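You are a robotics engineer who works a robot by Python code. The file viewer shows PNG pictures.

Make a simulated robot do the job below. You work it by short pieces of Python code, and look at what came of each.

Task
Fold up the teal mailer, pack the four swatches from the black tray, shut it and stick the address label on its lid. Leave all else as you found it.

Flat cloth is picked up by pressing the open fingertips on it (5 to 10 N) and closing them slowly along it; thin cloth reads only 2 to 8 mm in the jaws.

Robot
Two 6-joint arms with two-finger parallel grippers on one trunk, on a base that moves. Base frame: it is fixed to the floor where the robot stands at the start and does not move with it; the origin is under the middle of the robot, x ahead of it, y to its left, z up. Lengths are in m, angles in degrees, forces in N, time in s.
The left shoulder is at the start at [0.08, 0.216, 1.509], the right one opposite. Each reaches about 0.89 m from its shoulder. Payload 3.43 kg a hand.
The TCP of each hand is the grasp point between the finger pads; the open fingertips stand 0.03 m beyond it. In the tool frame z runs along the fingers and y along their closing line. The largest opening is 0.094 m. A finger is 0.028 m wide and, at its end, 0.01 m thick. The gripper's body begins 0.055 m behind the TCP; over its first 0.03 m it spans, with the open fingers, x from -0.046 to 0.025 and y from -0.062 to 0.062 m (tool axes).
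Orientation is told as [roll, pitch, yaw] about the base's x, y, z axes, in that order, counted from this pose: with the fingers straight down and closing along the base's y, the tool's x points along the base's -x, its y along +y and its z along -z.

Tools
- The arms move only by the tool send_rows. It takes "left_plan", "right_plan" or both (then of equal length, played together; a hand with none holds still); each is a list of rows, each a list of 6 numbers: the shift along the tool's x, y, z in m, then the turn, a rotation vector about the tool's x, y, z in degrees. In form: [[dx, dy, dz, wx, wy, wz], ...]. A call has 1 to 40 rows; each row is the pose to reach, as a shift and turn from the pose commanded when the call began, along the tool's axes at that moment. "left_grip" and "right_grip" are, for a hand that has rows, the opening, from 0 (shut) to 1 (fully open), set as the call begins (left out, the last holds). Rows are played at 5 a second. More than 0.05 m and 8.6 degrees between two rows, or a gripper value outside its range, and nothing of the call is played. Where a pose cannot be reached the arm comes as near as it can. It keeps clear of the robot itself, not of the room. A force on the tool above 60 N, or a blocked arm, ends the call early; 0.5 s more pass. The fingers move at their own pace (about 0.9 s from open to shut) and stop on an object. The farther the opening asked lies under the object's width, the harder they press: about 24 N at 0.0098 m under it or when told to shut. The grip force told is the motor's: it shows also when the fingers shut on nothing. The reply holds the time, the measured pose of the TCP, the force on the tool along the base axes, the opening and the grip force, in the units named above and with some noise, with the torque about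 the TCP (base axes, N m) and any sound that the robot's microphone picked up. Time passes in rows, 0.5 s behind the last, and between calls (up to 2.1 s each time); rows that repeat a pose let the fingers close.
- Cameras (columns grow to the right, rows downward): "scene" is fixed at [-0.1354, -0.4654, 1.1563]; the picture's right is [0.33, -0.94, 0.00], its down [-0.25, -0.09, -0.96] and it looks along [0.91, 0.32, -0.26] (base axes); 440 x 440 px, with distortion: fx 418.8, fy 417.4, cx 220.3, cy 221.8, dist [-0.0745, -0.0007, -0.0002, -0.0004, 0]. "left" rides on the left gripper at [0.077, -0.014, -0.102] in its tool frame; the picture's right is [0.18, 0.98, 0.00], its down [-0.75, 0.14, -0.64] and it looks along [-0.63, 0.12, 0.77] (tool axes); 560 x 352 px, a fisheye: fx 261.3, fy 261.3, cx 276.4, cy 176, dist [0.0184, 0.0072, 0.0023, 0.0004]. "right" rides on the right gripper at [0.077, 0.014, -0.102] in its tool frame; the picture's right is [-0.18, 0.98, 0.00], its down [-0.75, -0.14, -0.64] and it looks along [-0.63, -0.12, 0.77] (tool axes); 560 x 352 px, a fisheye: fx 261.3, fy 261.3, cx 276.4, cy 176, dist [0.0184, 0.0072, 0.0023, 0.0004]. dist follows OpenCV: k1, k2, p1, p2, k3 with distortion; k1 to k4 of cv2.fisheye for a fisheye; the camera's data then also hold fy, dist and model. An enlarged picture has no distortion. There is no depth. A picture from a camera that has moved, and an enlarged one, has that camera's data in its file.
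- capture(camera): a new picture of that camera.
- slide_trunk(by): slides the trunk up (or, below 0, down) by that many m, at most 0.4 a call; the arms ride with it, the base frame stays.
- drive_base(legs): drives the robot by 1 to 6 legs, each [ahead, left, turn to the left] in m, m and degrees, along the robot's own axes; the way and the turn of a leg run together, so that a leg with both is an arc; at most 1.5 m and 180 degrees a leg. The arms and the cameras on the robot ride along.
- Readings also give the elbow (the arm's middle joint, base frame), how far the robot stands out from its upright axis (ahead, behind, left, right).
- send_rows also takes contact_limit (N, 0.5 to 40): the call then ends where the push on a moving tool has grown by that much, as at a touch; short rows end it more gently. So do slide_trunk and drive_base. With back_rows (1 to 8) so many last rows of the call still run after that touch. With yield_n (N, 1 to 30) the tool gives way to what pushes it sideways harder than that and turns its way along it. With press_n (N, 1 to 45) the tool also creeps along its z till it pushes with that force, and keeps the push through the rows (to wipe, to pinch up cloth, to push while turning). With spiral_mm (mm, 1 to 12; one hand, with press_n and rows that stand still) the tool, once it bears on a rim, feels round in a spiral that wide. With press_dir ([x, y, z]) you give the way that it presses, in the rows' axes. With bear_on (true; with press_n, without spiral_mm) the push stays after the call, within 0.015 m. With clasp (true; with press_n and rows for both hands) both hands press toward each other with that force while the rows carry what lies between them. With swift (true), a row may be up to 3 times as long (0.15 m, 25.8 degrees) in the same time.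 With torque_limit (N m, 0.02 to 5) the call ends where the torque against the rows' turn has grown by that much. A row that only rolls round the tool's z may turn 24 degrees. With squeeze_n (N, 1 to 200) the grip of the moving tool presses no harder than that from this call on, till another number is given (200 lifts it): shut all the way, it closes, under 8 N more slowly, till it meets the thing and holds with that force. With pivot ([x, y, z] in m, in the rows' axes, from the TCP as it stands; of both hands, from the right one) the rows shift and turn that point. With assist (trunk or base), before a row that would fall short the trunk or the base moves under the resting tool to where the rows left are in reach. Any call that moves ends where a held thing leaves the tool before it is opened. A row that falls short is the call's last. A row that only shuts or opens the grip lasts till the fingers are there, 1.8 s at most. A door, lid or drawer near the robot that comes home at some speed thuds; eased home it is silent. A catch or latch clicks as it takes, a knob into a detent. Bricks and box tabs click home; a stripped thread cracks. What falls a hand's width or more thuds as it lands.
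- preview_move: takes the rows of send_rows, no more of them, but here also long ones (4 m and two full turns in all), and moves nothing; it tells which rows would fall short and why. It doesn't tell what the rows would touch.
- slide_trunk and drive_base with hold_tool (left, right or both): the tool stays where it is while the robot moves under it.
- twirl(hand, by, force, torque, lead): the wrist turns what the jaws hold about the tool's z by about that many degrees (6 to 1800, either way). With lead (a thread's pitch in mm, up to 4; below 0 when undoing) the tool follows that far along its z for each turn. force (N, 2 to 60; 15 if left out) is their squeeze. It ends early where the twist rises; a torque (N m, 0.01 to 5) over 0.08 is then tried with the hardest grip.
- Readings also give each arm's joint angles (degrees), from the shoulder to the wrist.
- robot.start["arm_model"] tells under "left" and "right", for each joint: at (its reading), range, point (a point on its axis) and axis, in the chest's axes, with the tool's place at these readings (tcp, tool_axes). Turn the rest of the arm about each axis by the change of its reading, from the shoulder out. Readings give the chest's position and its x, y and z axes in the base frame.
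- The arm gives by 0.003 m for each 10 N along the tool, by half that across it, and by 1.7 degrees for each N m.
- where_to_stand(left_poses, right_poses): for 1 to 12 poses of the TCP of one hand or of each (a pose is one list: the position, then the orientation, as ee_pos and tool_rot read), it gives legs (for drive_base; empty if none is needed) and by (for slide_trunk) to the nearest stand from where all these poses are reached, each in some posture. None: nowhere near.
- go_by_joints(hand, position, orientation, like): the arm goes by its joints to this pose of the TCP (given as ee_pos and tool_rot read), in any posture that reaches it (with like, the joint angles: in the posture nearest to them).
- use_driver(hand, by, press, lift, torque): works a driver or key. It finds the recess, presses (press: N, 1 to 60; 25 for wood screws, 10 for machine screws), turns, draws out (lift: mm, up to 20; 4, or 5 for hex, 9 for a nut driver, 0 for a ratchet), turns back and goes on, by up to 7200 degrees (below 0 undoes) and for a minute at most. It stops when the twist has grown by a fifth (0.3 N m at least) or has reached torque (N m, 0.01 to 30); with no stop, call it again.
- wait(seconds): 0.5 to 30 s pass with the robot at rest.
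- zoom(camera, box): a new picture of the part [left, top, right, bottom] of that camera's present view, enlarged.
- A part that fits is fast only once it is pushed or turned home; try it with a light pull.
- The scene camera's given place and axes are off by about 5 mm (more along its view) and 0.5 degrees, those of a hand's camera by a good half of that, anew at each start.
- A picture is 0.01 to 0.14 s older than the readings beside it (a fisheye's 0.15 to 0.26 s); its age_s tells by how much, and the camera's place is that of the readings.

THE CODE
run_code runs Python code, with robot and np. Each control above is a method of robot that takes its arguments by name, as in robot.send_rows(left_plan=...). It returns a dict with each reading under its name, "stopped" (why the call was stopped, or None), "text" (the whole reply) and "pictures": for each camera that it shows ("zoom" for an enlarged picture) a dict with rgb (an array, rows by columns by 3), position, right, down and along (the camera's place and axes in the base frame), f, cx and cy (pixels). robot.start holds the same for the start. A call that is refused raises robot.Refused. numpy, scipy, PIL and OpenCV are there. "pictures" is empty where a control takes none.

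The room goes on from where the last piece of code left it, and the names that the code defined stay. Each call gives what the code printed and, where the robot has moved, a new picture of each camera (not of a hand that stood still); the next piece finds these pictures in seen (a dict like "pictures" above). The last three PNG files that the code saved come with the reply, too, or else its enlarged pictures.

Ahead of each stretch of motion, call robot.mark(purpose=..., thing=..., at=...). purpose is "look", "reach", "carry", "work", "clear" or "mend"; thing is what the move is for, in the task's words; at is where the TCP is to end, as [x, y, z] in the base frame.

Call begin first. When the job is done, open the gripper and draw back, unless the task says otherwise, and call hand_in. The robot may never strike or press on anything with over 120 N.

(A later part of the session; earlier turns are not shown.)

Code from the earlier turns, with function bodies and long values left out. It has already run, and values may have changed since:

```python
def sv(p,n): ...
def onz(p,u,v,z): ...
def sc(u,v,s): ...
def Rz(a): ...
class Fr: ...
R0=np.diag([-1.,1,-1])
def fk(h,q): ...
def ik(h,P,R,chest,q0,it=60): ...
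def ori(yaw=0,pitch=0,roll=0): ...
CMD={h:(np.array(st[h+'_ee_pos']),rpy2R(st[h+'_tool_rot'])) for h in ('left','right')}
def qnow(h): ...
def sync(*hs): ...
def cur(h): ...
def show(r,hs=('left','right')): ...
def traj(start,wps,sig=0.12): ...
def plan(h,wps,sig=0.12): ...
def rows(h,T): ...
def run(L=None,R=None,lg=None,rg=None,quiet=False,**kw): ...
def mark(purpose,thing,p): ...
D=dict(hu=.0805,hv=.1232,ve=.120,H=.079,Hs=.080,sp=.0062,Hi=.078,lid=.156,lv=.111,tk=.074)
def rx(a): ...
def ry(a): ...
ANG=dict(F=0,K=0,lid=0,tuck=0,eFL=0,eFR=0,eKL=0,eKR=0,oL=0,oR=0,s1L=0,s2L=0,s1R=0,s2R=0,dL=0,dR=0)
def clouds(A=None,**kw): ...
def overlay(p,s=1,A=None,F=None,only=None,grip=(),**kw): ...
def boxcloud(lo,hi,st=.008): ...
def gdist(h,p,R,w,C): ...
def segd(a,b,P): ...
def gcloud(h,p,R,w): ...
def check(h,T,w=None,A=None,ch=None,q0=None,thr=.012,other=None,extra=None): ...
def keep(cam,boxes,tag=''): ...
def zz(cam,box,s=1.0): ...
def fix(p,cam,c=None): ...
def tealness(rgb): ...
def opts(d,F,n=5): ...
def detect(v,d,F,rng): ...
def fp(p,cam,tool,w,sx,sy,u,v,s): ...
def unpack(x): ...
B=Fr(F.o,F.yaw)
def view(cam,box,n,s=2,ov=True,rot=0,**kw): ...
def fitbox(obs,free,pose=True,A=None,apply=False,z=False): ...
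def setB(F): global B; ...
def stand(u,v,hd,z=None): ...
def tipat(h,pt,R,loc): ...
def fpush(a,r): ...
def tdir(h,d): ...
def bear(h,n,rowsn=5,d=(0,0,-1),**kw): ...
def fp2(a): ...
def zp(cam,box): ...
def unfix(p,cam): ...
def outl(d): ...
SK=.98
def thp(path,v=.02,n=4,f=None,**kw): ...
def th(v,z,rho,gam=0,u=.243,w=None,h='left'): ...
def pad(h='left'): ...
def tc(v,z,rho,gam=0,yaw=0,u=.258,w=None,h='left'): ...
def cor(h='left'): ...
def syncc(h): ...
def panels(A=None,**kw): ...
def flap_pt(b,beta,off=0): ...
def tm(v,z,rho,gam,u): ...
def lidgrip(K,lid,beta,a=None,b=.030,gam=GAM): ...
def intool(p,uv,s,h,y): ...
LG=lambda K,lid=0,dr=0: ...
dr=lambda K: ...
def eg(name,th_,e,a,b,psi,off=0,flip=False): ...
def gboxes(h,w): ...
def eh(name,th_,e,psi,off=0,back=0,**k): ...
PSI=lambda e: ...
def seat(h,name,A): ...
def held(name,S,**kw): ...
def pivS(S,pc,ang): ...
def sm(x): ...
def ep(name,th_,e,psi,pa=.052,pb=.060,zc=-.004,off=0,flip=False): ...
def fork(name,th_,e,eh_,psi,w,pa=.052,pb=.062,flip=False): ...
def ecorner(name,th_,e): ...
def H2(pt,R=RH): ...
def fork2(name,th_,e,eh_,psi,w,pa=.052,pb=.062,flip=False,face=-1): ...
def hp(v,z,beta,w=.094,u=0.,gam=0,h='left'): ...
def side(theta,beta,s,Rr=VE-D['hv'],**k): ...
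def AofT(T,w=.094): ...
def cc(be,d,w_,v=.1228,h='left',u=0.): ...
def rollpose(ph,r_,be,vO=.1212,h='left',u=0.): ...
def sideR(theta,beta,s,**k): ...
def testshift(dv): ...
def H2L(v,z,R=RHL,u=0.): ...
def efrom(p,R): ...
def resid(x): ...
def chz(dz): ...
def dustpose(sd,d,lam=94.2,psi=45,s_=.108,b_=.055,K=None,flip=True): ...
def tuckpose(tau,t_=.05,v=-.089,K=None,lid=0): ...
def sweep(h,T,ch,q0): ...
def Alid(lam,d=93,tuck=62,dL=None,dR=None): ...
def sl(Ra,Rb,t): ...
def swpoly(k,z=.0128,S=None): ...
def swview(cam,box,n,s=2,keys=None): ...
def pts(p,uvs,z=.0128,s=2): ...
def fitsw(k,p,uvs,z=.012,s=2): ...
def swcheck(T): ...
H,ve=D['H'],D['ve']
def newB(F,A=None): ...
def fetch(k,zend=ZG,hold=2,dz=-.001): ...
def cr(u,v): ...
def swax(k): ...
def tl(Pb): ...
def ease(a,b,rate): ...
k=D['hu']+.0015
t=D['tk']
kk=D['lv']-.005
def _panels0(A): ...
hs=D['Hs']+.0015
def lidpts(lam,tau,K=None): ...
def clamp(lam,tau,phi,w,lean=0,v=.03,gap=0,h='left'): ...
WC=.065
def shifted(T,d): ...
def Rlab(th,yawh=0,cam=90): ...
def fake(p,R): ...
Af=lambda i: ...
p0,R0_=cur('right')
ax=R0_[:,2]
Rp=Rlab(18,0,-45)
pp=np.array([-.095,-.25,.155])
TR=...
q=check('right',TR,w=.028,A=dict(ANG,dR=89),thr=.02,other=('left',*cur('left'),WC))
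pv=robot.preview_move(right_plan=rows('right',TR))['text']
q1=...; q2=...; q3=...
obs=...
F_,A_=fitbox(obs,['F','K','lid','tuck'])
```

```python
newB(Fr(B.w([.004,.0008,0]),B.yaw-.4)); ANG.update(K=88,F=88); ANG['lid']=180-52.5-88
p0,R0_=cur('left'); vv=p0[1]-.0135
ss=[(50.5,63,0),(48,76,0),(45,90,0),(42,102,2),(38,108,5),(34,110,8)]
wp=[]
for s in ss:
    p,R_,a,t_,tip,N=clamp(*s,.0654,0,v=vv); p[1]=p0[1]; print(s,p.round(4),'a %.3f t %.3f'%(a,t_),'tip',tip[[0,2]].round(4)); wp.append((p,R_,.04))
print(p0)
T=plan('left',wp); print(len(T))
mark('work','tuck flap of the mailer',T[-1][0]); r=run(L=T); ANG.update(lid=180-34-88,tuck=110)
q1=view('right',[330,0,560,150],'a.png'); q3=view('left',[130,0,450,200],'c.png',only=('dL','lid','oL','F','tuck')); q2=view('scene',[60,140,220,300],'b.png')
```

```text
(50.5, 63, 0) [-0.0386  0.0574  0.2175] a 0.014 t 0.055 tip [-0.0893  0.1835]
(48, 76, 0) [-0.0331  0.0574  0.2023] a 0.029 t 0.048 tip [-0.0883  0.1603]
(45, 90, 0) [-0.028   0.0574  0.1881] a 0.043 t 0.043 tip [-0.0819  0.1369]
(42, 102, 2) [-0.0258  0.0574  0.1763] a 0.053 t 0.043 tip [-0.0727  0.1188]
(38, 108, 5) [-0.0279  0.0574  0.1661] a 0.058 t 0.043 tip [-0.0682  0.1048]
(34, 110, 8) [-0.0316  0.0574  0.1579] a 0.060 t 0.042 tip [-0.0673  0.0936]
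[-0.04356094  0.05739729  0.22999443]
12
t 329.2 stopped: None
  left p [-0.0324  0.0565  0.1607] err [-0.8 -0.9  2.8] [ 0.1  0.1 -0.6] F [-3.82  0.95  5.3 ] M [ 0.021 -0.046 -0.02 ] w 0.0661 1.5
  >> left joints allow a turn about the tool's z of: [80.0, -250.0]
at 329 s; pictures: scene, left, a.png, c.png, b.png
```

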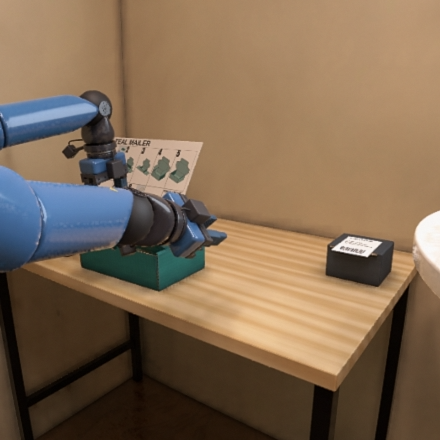

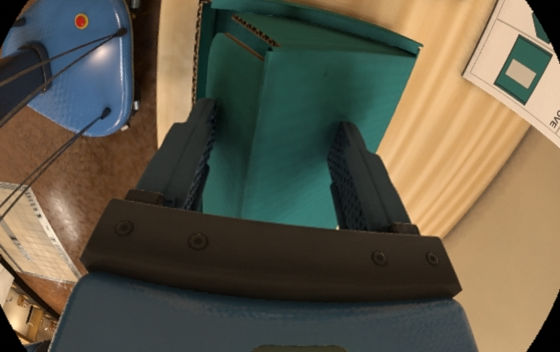

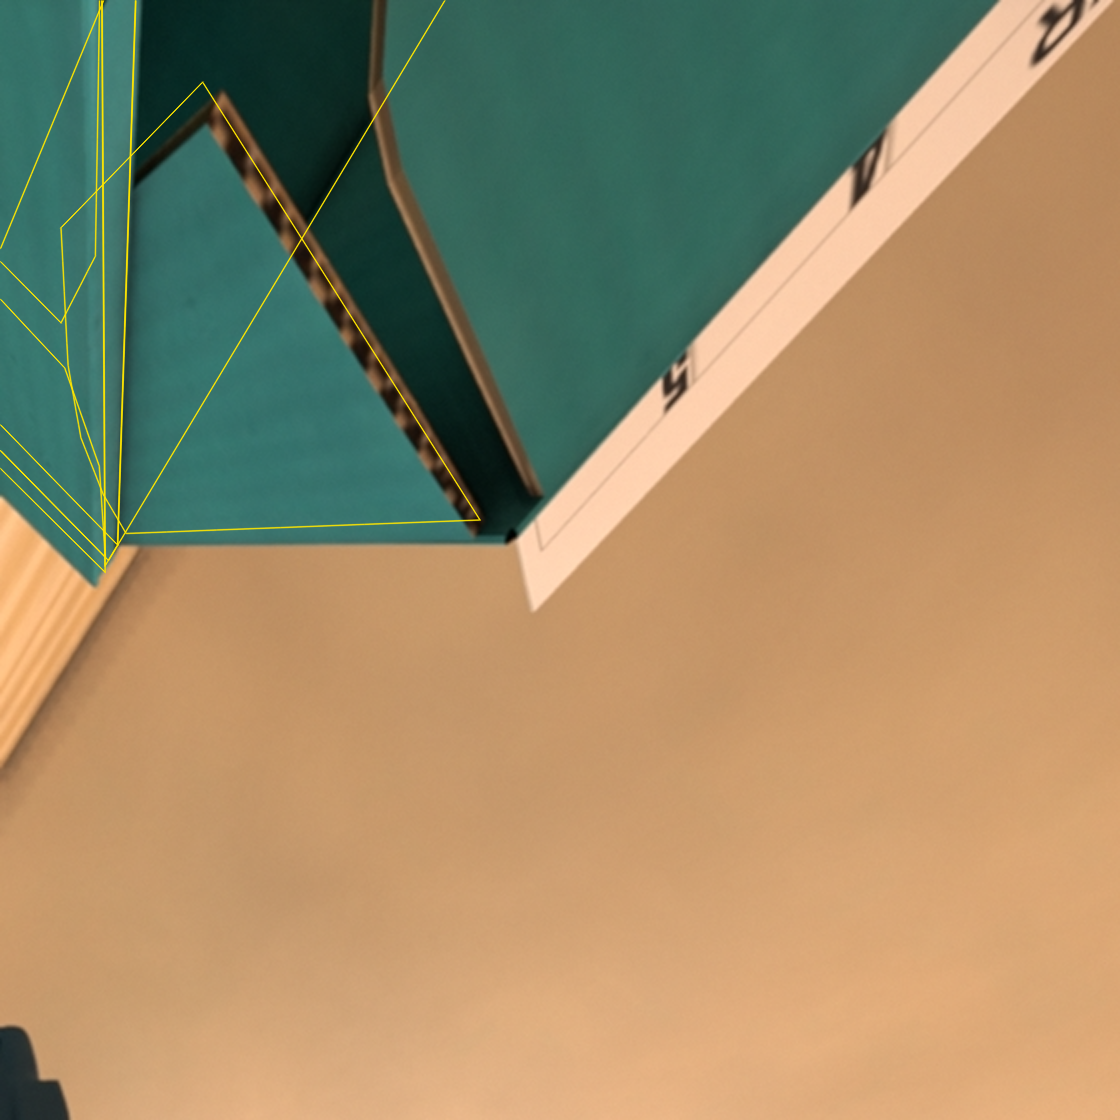

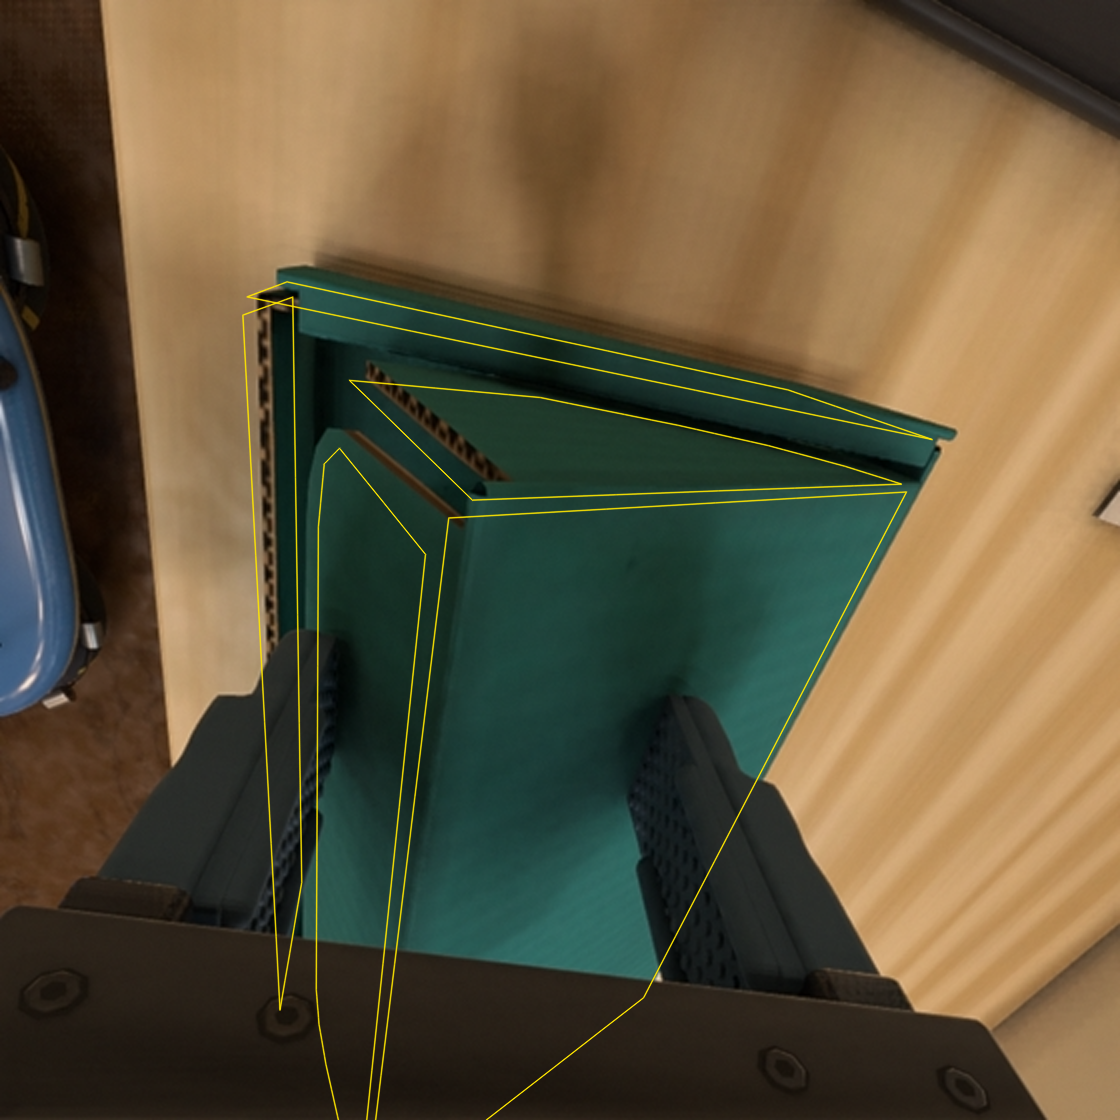

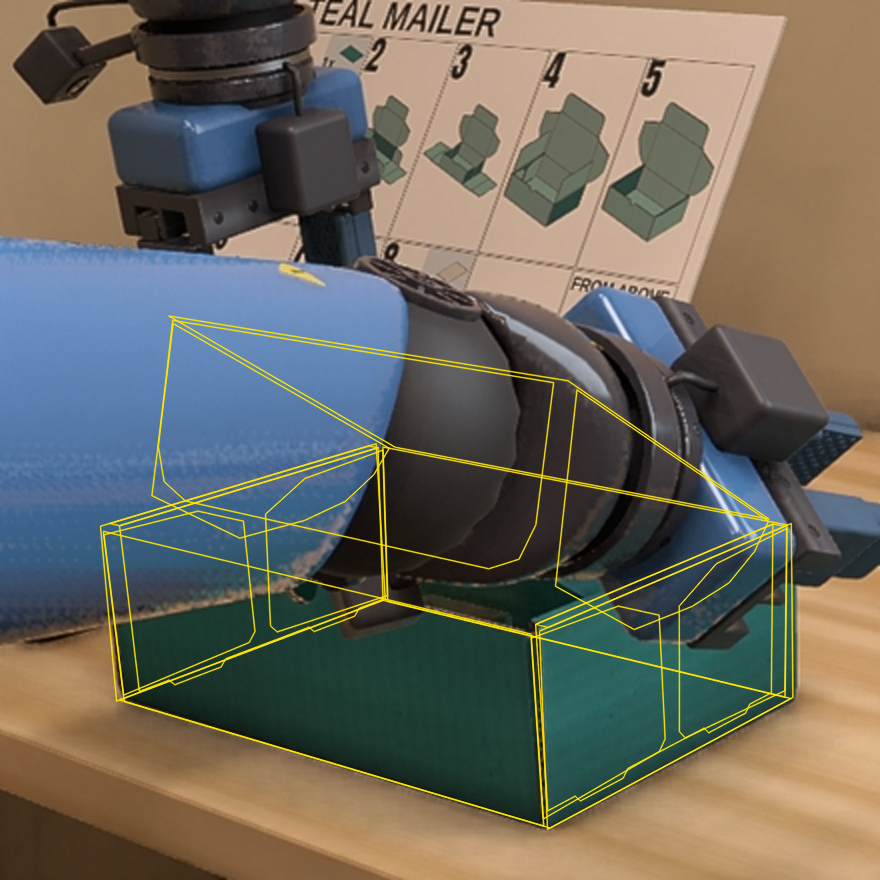

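```python
q4=view('left',[170,0,290,120],'a.png',ov=False)
obs=[(q3,2,'oL',(-k,hs,-.0015),(277,272)),(q3,2,'oL',(k,hs,-.0015),(957,433)),(q3,2,'F',((-H,.1),(-H,0)),(266,400)),(q3,2,'F',((-H,.1),(-H,0)),(271,640)),
(q3,2,'dL',(.125*SK,.0705*SK),(372,366)),(q3,2,'lid',(D['lid'],D['lv'],-.0015),(472,500)),(q3,2,'tuck',((t,.05,-.0015),(t,-.05,-.0015)),(308,560)),(q3,2,'tuck',((t,.05,-.0015),(t,-.05,-.0015)),(302,930)),(q3,2,'lid',(0,D['lv'],-.0015),(925,484)),
(q1,2,'oR',(k,-hs,-.0015),(96,587)),(q1,2,'dR',(.125*SK,-.0705*SK),(217,102)),(q1,2,'lid',(D['lid'],-D['lv'],-.0015),(508,543)),(q1,2,'tuck',(t-.02,-kk),(392,178)),
(q2,2,'F',(0,-ve),(548,828)),(q2,2,'F',(-H,-ve),(535,630)),(q2,2,'oR',(k,0,-.0015),(798,699)),(q2,2,'F',(0,ve),(120,696))]
F_,A_=fitbox(obs,['F','K','lid','tuck']); print(180-A_['K']-A_['lid'])
for uv in [(308,560),(302,930)]: print('tuck tip',[B.l(onz(q3,*sc(*uv,2),.8+z)).round(4) for z in (.095,.10)])
for uv in [(273,400),(278,620)]: print('wall in',B.l(onz(q3,*sc(*uv,2),.8785)).round(4))
print('crease',B.l(onz(q3,*sc(466,522,2),.8+.167)).round(4),B.l(onz(q3,*sc(412,900,2),.8+.167)).round(4))
```

```text
shift [3.3 1.4] yaw -0.37 {'F': np.float64(88.0), 'K': np.float64(89.1), 'lid': np.float64(55.9), 'tuck': np.float64(106.7)} res [-2.   1.1 -0.4 -0.3  0.1  0.8 -1.8  1.1  2.5  1.6 -1.   0.7 -0.2  1.4  3.4 -0.7  0.4 -0.4  1.1 -0.5 -1.3 -2.6 -1.6 -2.2 -1.4  0.2 -0.5 -1.5  3.3  0.6]
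34.969425891430944
tuck tip [array([-0.0678,  0.0768,  0.095 ]), array([-0.0674,  0.0785,  0.1   ])]
tuck tip [array([-0.0704, -0.048 ,  0.095 ]), array([-0.0699, -0.0423,  0.1   ])]
wall in [-0.0762  0.1038  0.0785]
wall in [-0.0767  0.0546  0.0785]
crease [-0.0438  0.109   0.167 ] [-0.0441  0.0426  0.167 ]
at 329 s; pictures: a.png
```

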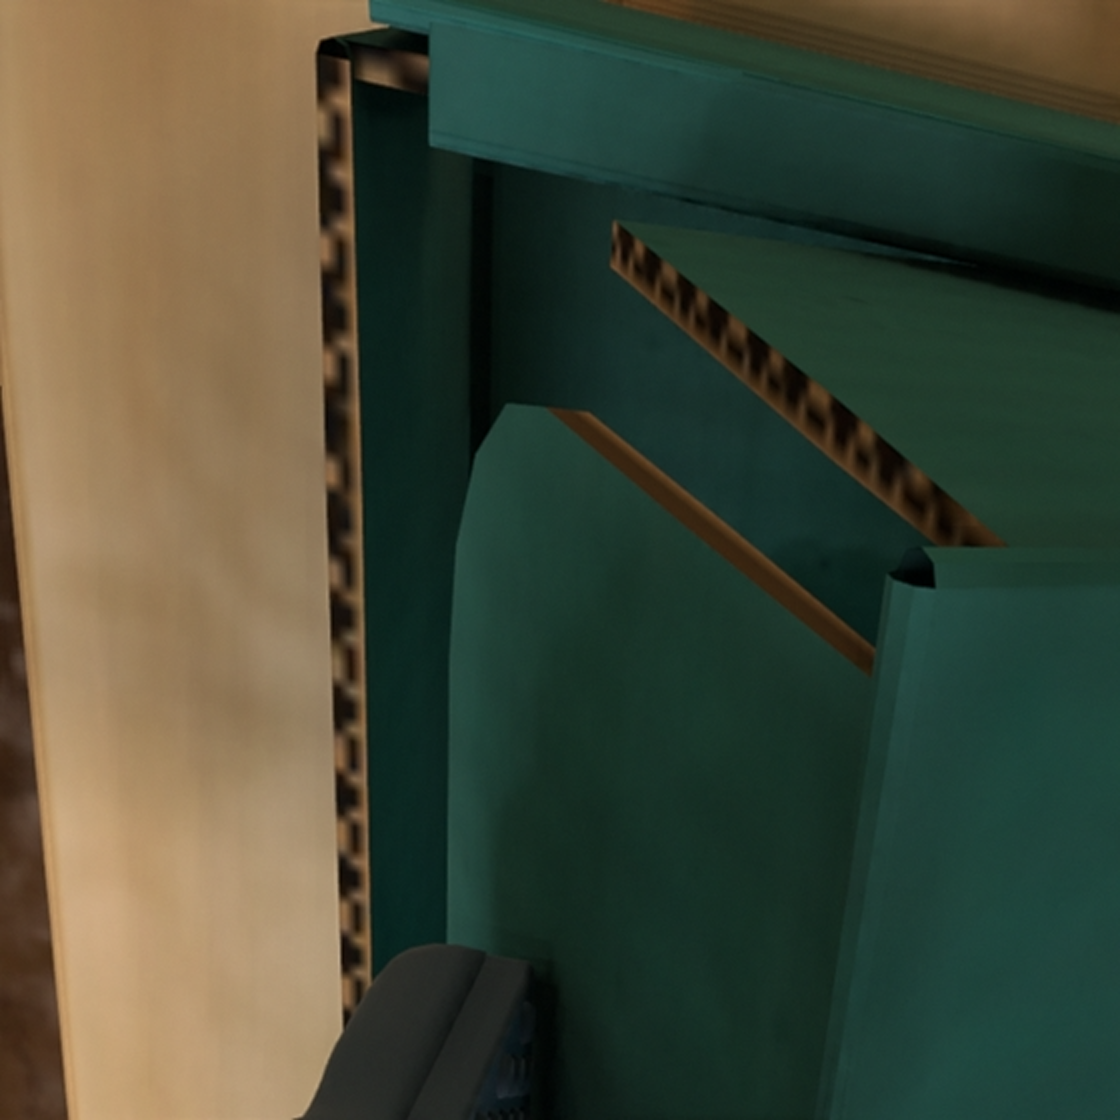

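```python
newB(Fr(B.w([.0028,.001,0]),B.yaw-.35)); ANG.update(K=88.5,F=88,tuck=106); ANG['lid']=180-35-88.5
S_l=seat('left','lid',ANG); lams=ease(35,22,11)
T=[held('lid',S_l,lid=180-l-ANG['K']) for l in lams]
check('left',T,w=.066,A=lambda i:Alid(lams[i],89,106),thr=.016)
mark('work','lid of the mailer',T[-1][0]); r=run(L=T); ANG['lid']=180-22-ANG['K']
q1=view('right',[330,0,560,150],'a.png'); q3=view('left',[130,0,450,200],'c.png',only=('dL','lid','oL','F','tuck'))
```

```text
left 7 rows; ik err 0.0001 qmin [ -4.   8.  81.  -2. -89. -85.] qmax [ -3.  17.  87.  -1. -73. -84.] maxstep 3.0
   near: lid/tip+1 -1@1, tuck/tip-1 1@0, F/tip-1 9@6, tuck/fin-1 13@6
t 330.9 stopped: None
  left p [-0.0508  0.0566  0.1319] err [-1.1  0.4  1.7] [-0.2  0.4 -0.5] F [-3.73 -1.62  4.5 ] M [-0.005 -0.063 -0.06 ] w 0.0664 2.5
  >> left joints allow a turn about the tool's z of: [80.0, -250.0]
at 331 s; pictures: scene, left, a.png, c.png
```

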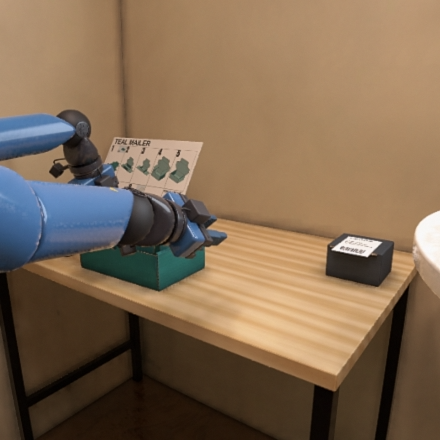

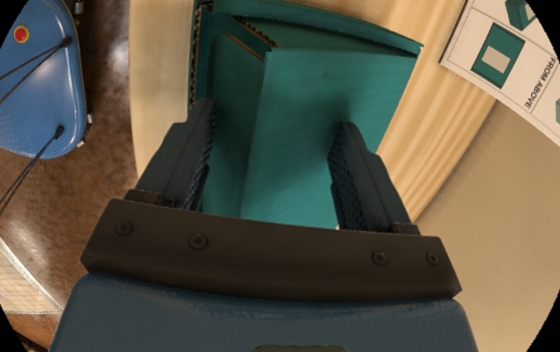

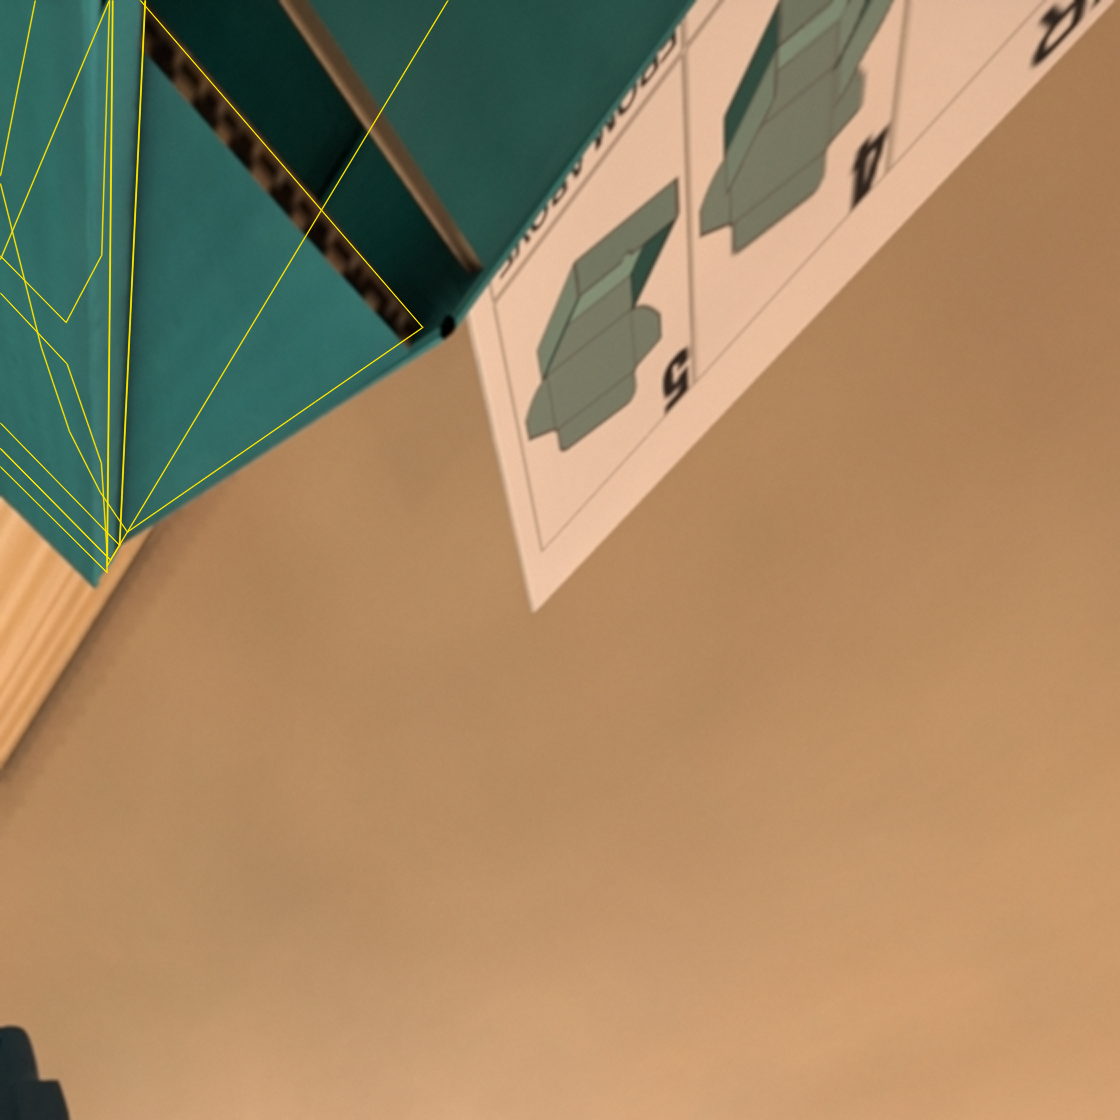

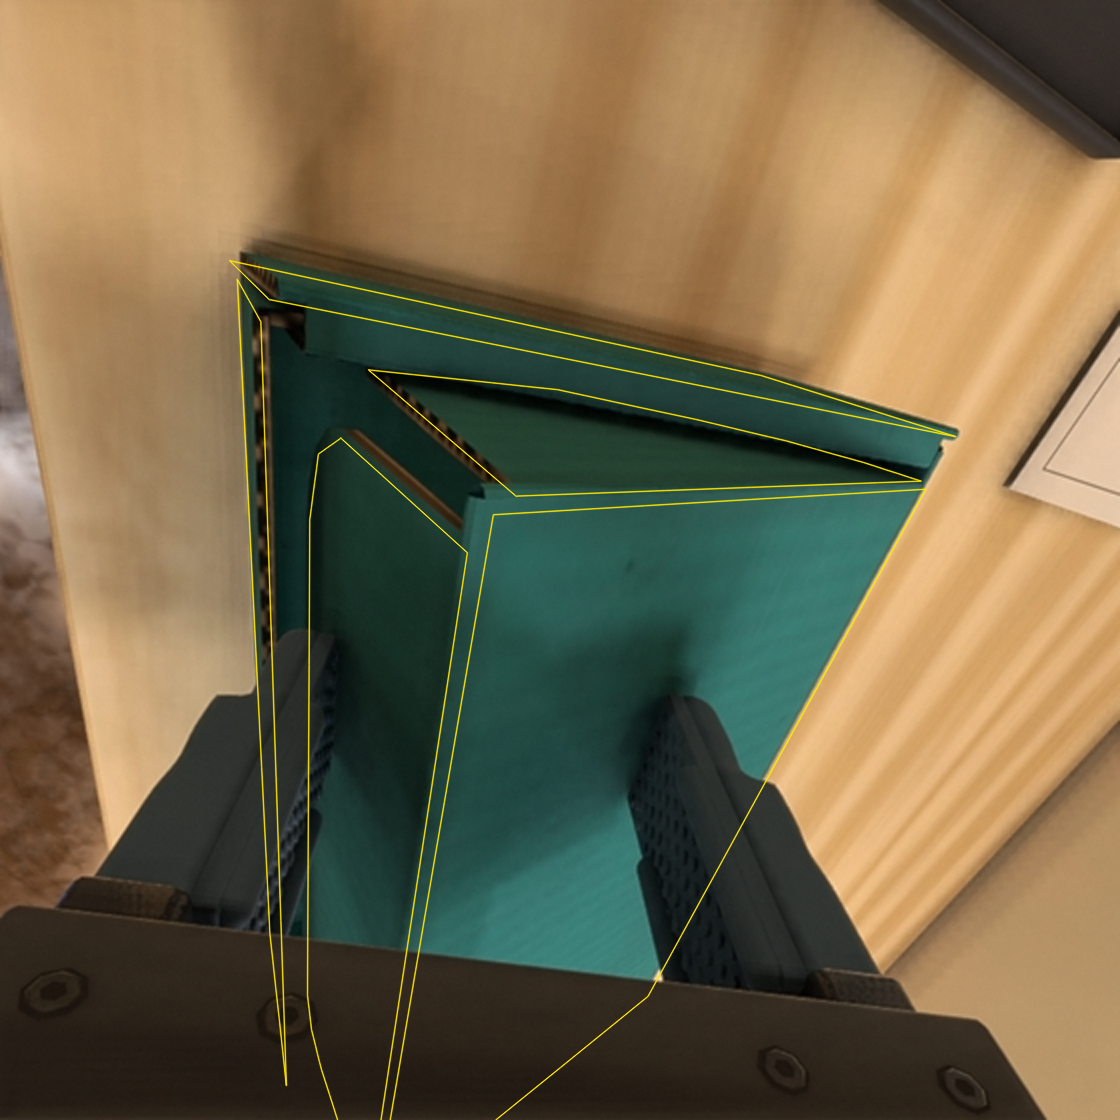

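```python
p0,R0_=cur('left'); ys=1 if (R0_@[0,1,0])[0]>0 else -1
Fa=p0+R0_@[0,ys*.066/2,.03]; Ml=panels(ANG)['lid'][0]; loc=np.linalg.inv(Ml)@np.r_[Fa,1]; print(Fa,loc, np.degrees(np.arctan2(R0_[0,2],-R0_[2,2])))
loc[2]=-.0015+.0015
T=[]
for l,ph,w in [(21.2,15.5,.066),(19.3,9.5,.073),(16.8,4.5,.083),(14,1.5,.086),(11,0,.086),(8,0,.086),(5.2,0,.086),(2.8,0,.086),(1,0,.086),(0,0,.086),(-.5,0,.086)]:
    R_=ori(-90,ph,0); F_p=(panels(ANG,lid=180-l-ANG['K'])['lid'][0]@loc)[:3]; p=F_p-R_@[0,ys*w/2,.03]; T.append((p,R_)); 
    print(l,p.round(4),'N',(p+R_@[0,-ys*w/2,.03]).round(4))
mark('work','lid of the mailer',T[-1][0]); r=run(L=T,lg=.086/.094); ANG.update(lid=180-0-ANG['K'],tuck=88)
q1=view('right',[330,0,560,150],'a.png'); q3=view('left',[130,0,450,200],'c.png',only=('dL','lid','oL','F','tuck')); q2=view('scene',[60,140,220,300],'b.png')
```

```text
[-0.00808854  0.05641142  0.11402255] [0.09437963 0.05641142 0.00133516 1.        ] 20.999852670285748
21.2 [-0.0479  0.0564  0.1341] N [-0.0717  0.0564  0.0964]
19.3 [-0.0502  0.0564  0.1347] N [-0.0812  0.0564  0.0991]
16.8 [-0.0543  0.0564  0.1339] N [-0.0933  0.0564  0.1007]
14 [-0.0556  0.0564  0.1317] N [-0.0978  0.0564  0.1006]
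11 [-0.056   0.0564  0.128 ] N [-0.099   0.0564  0.098 ]
8 [-0.0569  0.0564  0.1231] N [-0.0999  0.0564  0.0931]
5.2 [-0.0575  0.0564  0.1186] N [-0.1005  0.0564  0.0886]
2.8 [-0.0578  0.0564  0.1146] N [-0.1008  0.0564  0.0846]
1 [-0.058   0.0564  0.1117] N [-0.101   0.0564  0.0817]
0 [-0.058   0.0564  0.11  ] N [-0.101   0.0564  0.08  ]
-0.5 [-0.058   0.0564  0.1092] N [-0.101   0.0564  0.0792]
t 333.2 stopped: None
  left p [-0.0566  0.0548  0.1101] err [ 1.4 -1.6  0.9] [-0.3 -0.3 -0.4] F [1.12 0.48 3.7 ] M [ 0.01  -0.214 -0.01 ] w 0.0865 0.9
  >> left joints allow a turn about the tool's z of: [80.0, -250.0]
at 333 s; pictures: scene, left, a.png, c.png, b.png
```

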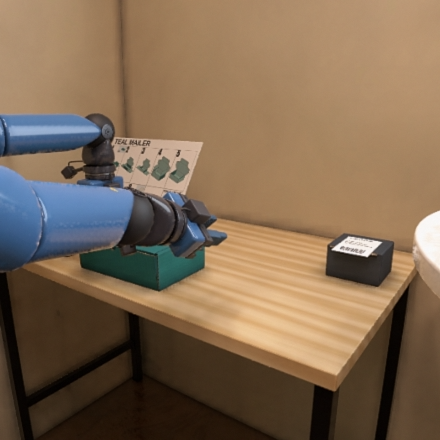

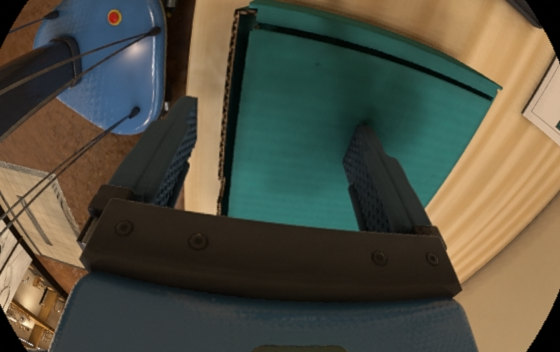

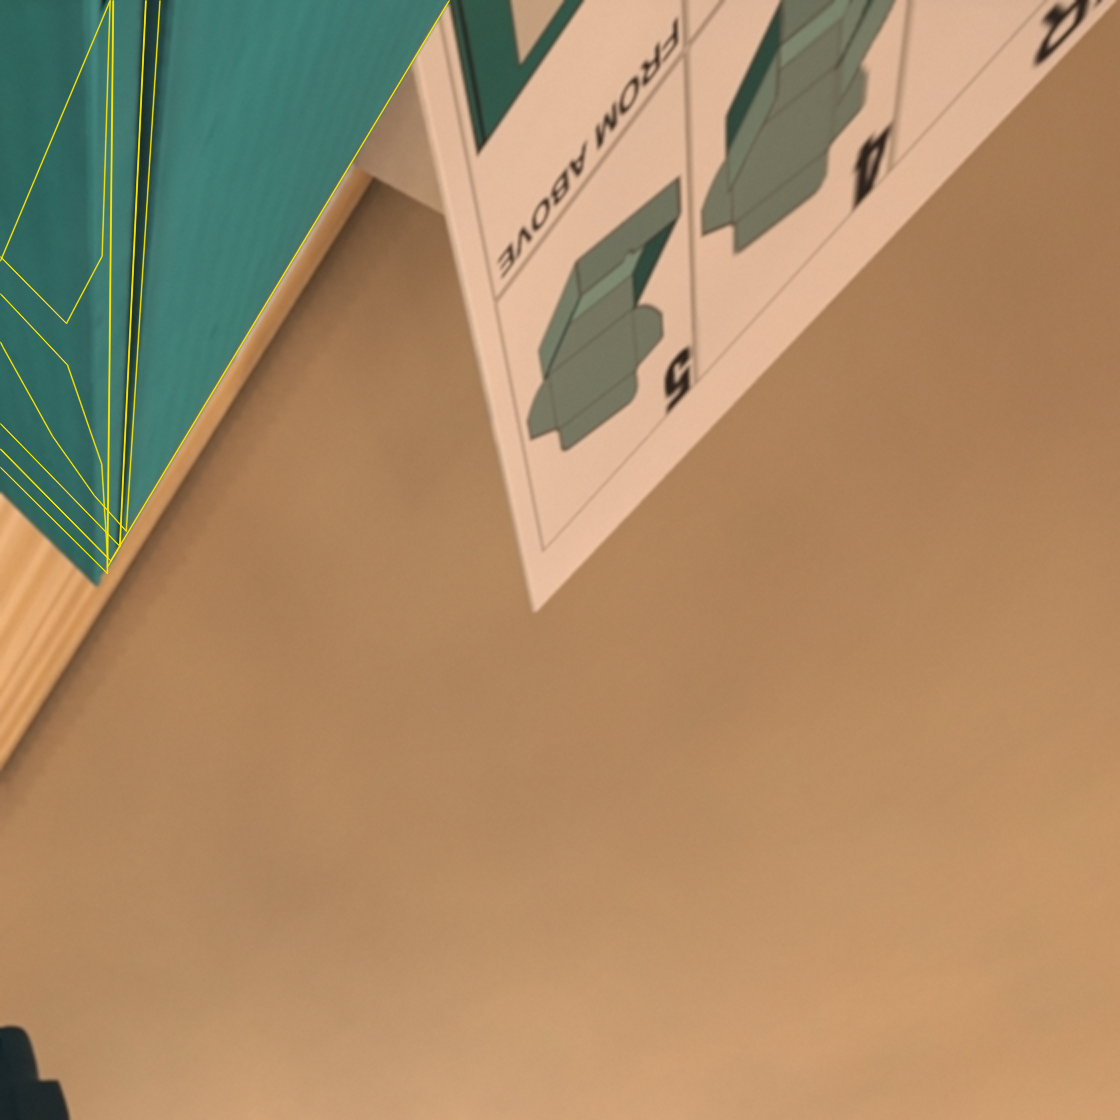

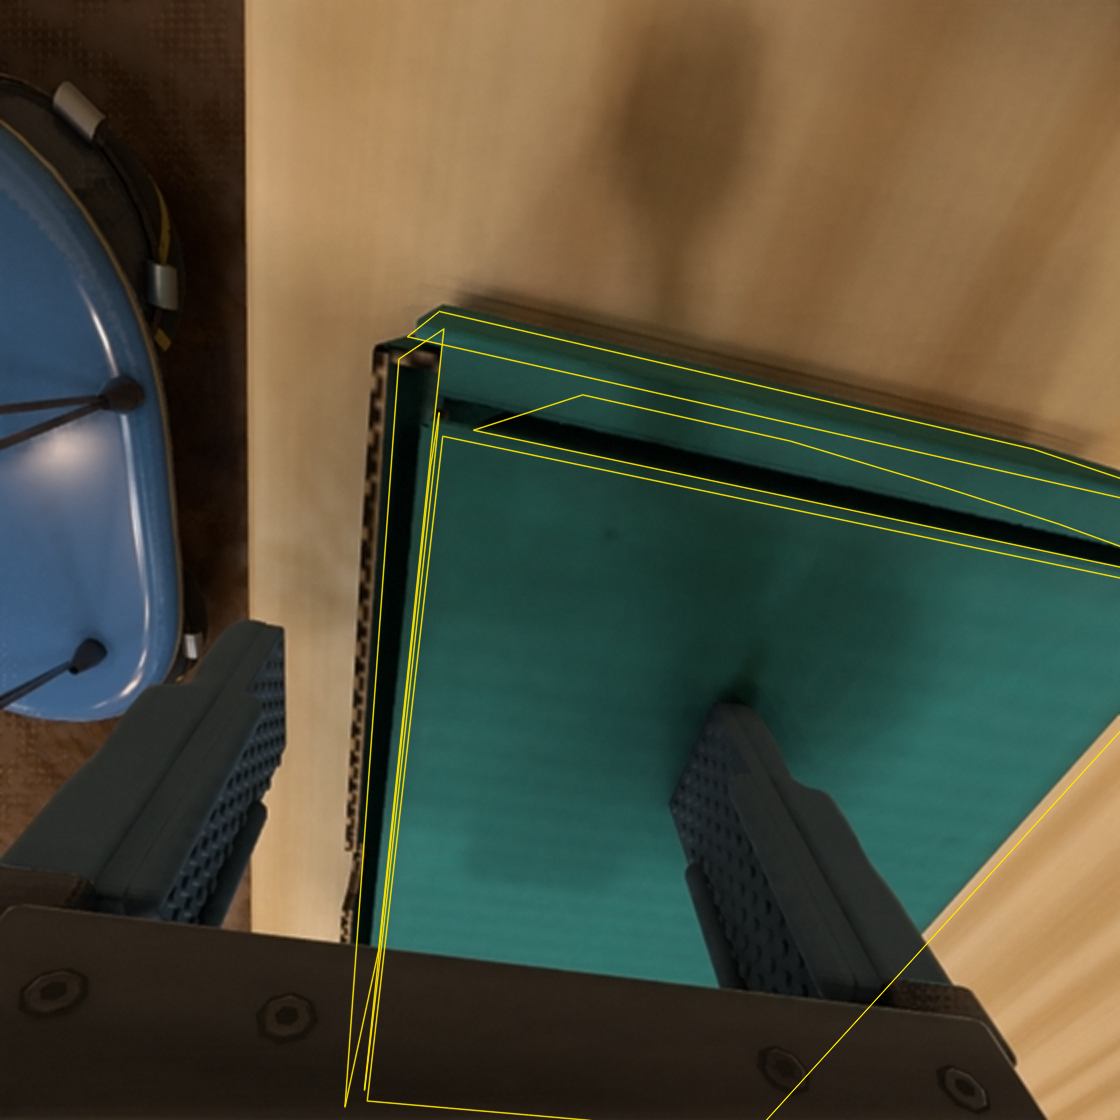

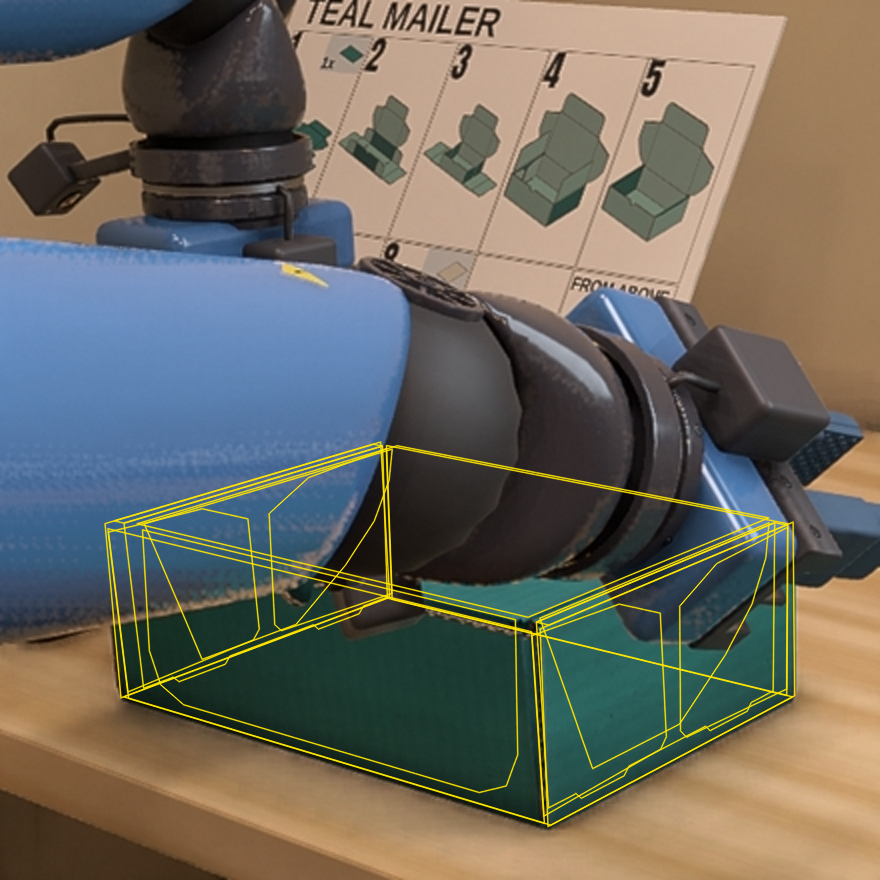

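```python
p0,R0_=cur('left')
mark('work','lid of the mailer',p0-[0,0,.004]); r=run(L=[(p0-[0,0,d],R0_) for d in (.0013,.0026,.0038,.005)],contact_limit=6)
q3=view('left',[190,0,510,200],'c.png',ov=False); q2=view('scene',[70,210,220,300],'b.png',ov=False)
```

```text
t 334.3 stopped: None
  left p [-0.0571  0.0568  0.1082] err [0.9 0.4 4. ] [-0.2 -0.7 -0.3] F [-0.13 -0.75  6.3 ] M [ 0.05  -0.338 -0.02 ] w 0.0864 0.2
  >> left joints allow a turn about the tool's z of: [80.0, -250.0]
at 334 s; pictures: scene, left, c.png, b.png
```

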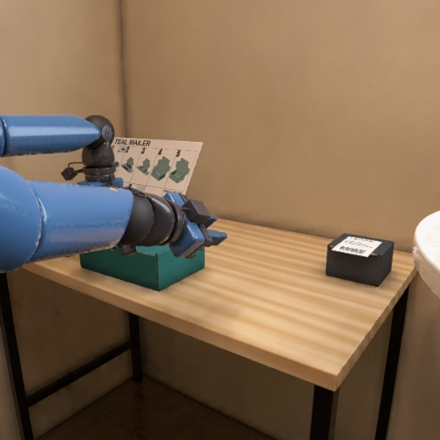

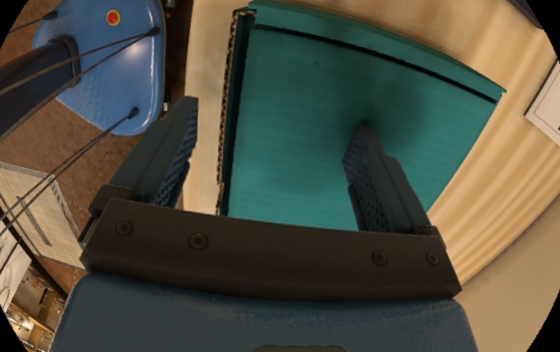

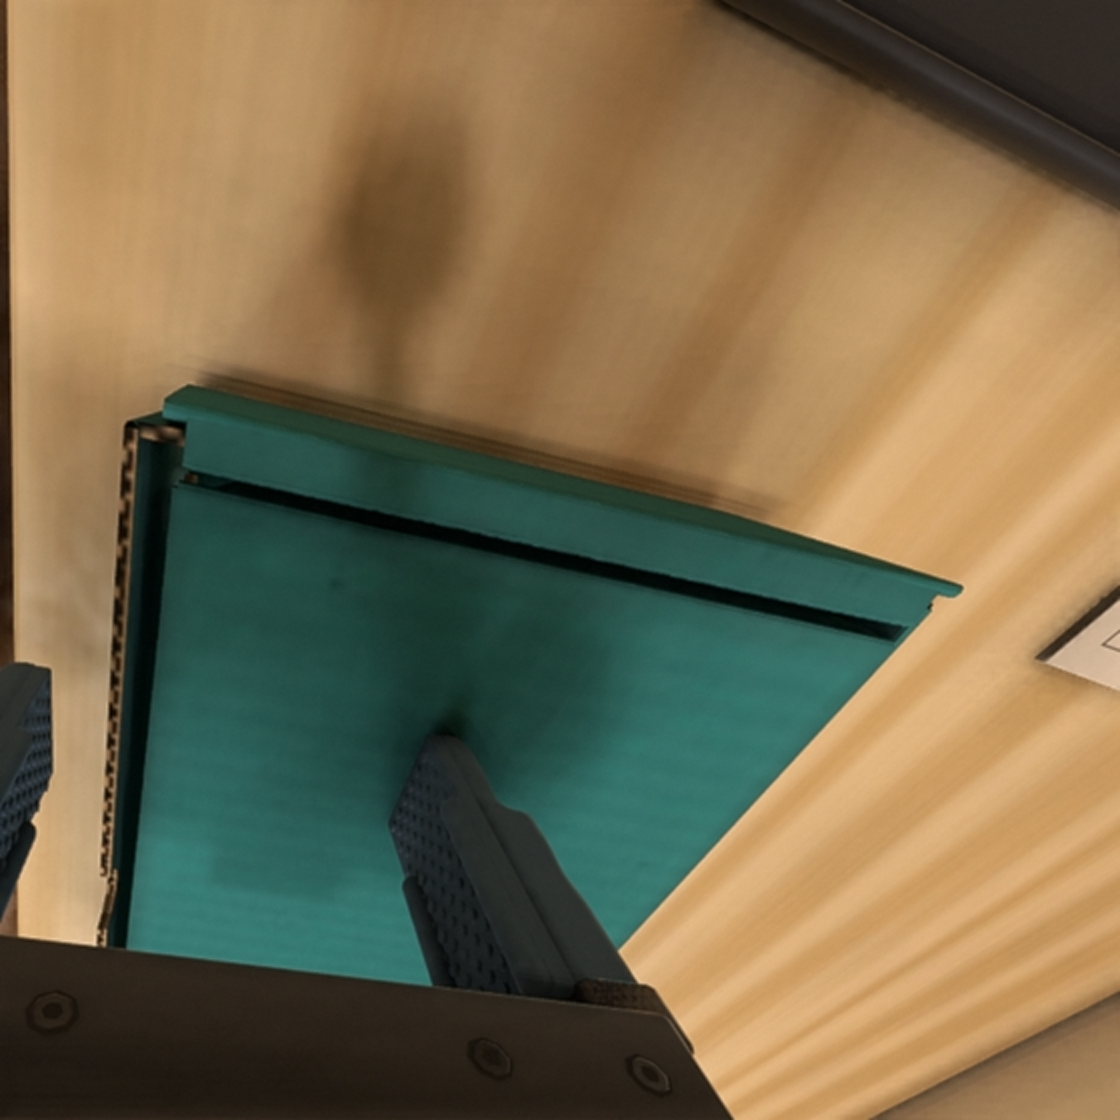

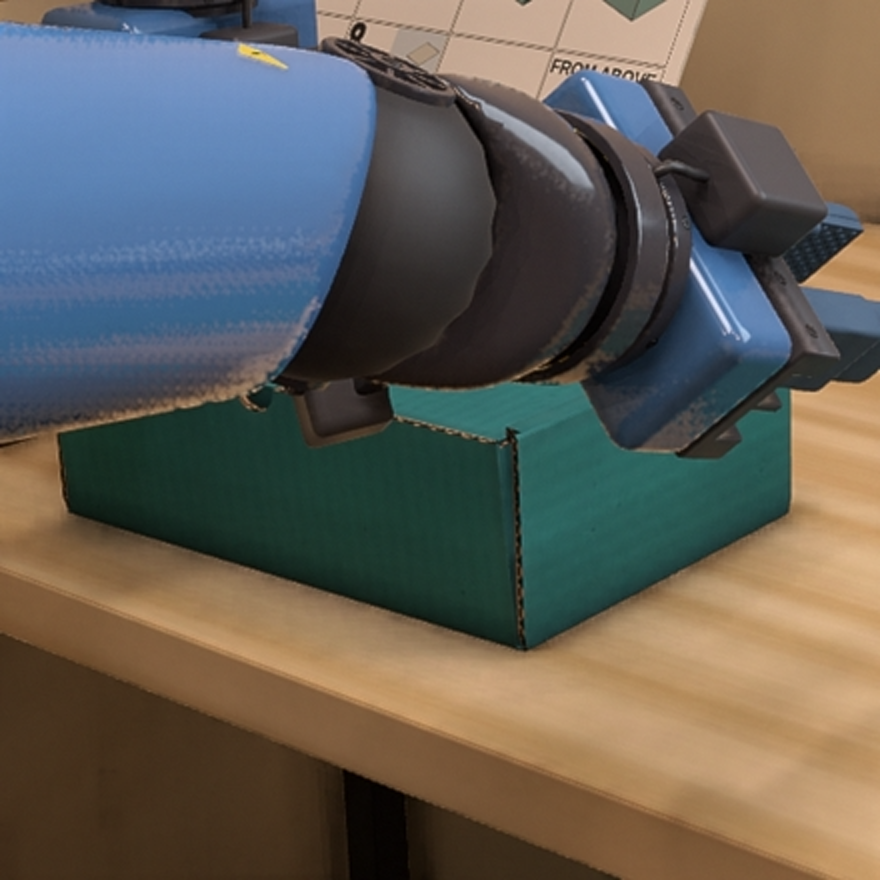

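```python
syncc('left'); ANG['lid']=180+1-ANG['K']
p0,R0_=cur('left'); RW=rx(-35)@ry(-12)@Rz(-90)@R0; pW=np.array([.015,.115,.165])
TL=plan('left',[(p0+[0,0,.012],R0_,.04),(p0+[.01,.008,.035],sl(R0_,RW,.15),.1),(pW,RW,.13,39)])
qL=check('left',TL,w=.05,thr=.012)
for dz in (-.1,-.2,-.3): qL,e=ik('left',B.w(pW),B.R@RW,chz(dz),qL,150); print(dz,qL.round(),round(e,4))
q,e=ik('left',B.w([.03,0.0,.107]),B.R@RW,chz(-.3),qL,150); print(q.round(),round(e,4),B.l(chz(-.3).w(fk('left',q)[2]))[2:5].round(2))
q,e=ik('left',B.w([.0,-0.02,.11]),B.R@ori(-90,15,0),chz(-.3),qL,150); print(q.round(),round(e,4))
pv=robot.preview_move(left_plan=rows('left',TL))['text']; print(pv)
```

```text
left 9 rows; ik err 0.0001 qmin [  -3.   19.   59.    0.  -92. -105.] qmax [ 17.  28.  75.  37. -84. -86.] maxstep 7.0
   near: lid/tip+1 0@0, F/tip-1 0@0, tuck/tip-1 7@0, lid/tip-1 9@0
-0.1 [ 17.  28.  77.  37. -99. -94.] 0.0
-0.2 [  17.   32.   88.   40. -111.  -84.] 0.0
-0.3 [  17.   40.   94.   44. -115.  -74.] 0.04
[   4.   35.   92.   37. -109.  -71.] 0.0 [[-0.29  0.1   0.11]
 [-0.19  0.11  0.14]
 [-0.01  0.11  0.27]]
[ -12.   35.  100.   -4. -115.  -79.] 0.0338
every row is in reach
at 334 s; pictures: scene
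```

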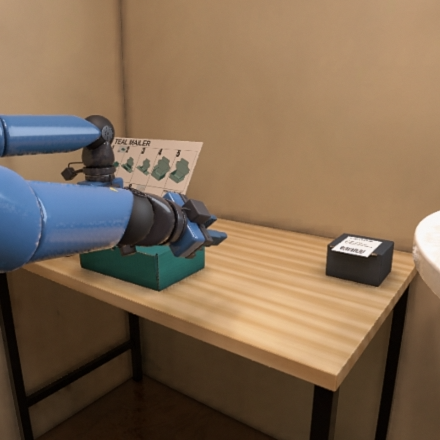

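```python
LB=B.l(np.array([[.7226,-.4024,.8735],[.7038,-.4757,.8735],[.8325,-.4328,.8735]])); print(LB)
for dz in (-.20,):
    off=np.array([0,0,-dz]); pr_,Rr_=cur('right')
    T=traj((pr_,Rr_),[((0.03,-.40,.10),Rlab(6,0,-85),.2),((.10,-.433,.0735),Rlab(0,0,-90),.2),((.14,-.433,.0735),Rlab(0,0,-90),.2),((.11,-.42,.13),Rlab(8,0,-90),.2),((-.05,-.02,.15),Rlab(12,0,-90),.2),((-.057,-.02,.105),Rlab(12,0,-90),.2),((-.10,-.02,.115),Rlab(12,0,-90),.2)])
    q0,_=ik('right',*CMD['right'],chz(dz),qnow('right'),150); print(q0.round())
    check('right',T,w=.02,ch=chz(dz),q0=q0,thr=.02)
    Tp=[(p+off,R) for p,R in [(pr_,Rr_)]+T]
    print(robot.preview_move(right_plan=rows('right',Tp[:40]),left_plan=rows('left',[(pW+off,RW)]*(len(Tp[:40])-4)+[(np.array([.03,0,.107])+off,RW)]*4))['text'],len(Tp))
mark('clear','lid of the mailer',pW); r=run(L=TL,lg=.02/.094)
q3=view('left',[110,0,470,230],'c.png',only=('lid','oL','F')); q1=view('right',[400,0,560,80],'a.png',ov=False)
```

```text
[[ 0.15080289 -0.39429063  0.07352982]
 [ 0.14967436 -0.46995473  0.07352982]
 [ 0.26476515 -0.39813405  0.07352982]]
[-20. -13. 127. -22. -46.  66.]
right 25 rows; ik err 0.0001 qmin [-55. -12.  63. -68. -57. -31.] qmax [ 10.  20. 126. 120. -11. 158.] maxstep 46.0
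   near: disp/tip-1 -1@8, lid/tip-1 10@23, disp/tip+1 11@8, F/tip-1 12@24, F/fin-1 12@23, lid/fin-1 12@22, tuck/tip-1 13@23, tuck/fin-1 15@22, disp/fin-1 20@9
right hand would fall short: row 25, 26 (row 25: the arm would meet the other arm; short by 0.012 m and 0.0 degrees; the last pose is in reach with the trunk moved by -0.05 m; with assist the robot looks for a place from which the rows are in reach) 26
t 336.5 stopped: None
  left p [0.0136 0.1146 0.1628] err [-1.4 -0.4 -2.2] [-0.   0.4 -0.1] F [-0.39  0.32  0.5 ] M [ 0.022 -0.005  0.   ] w 0.0199 0.1
  >> left joints allow a turn about the tool's z of: [60.0, -270.0]
at 337 s; pictures: scene, left, c.png, a.png
```

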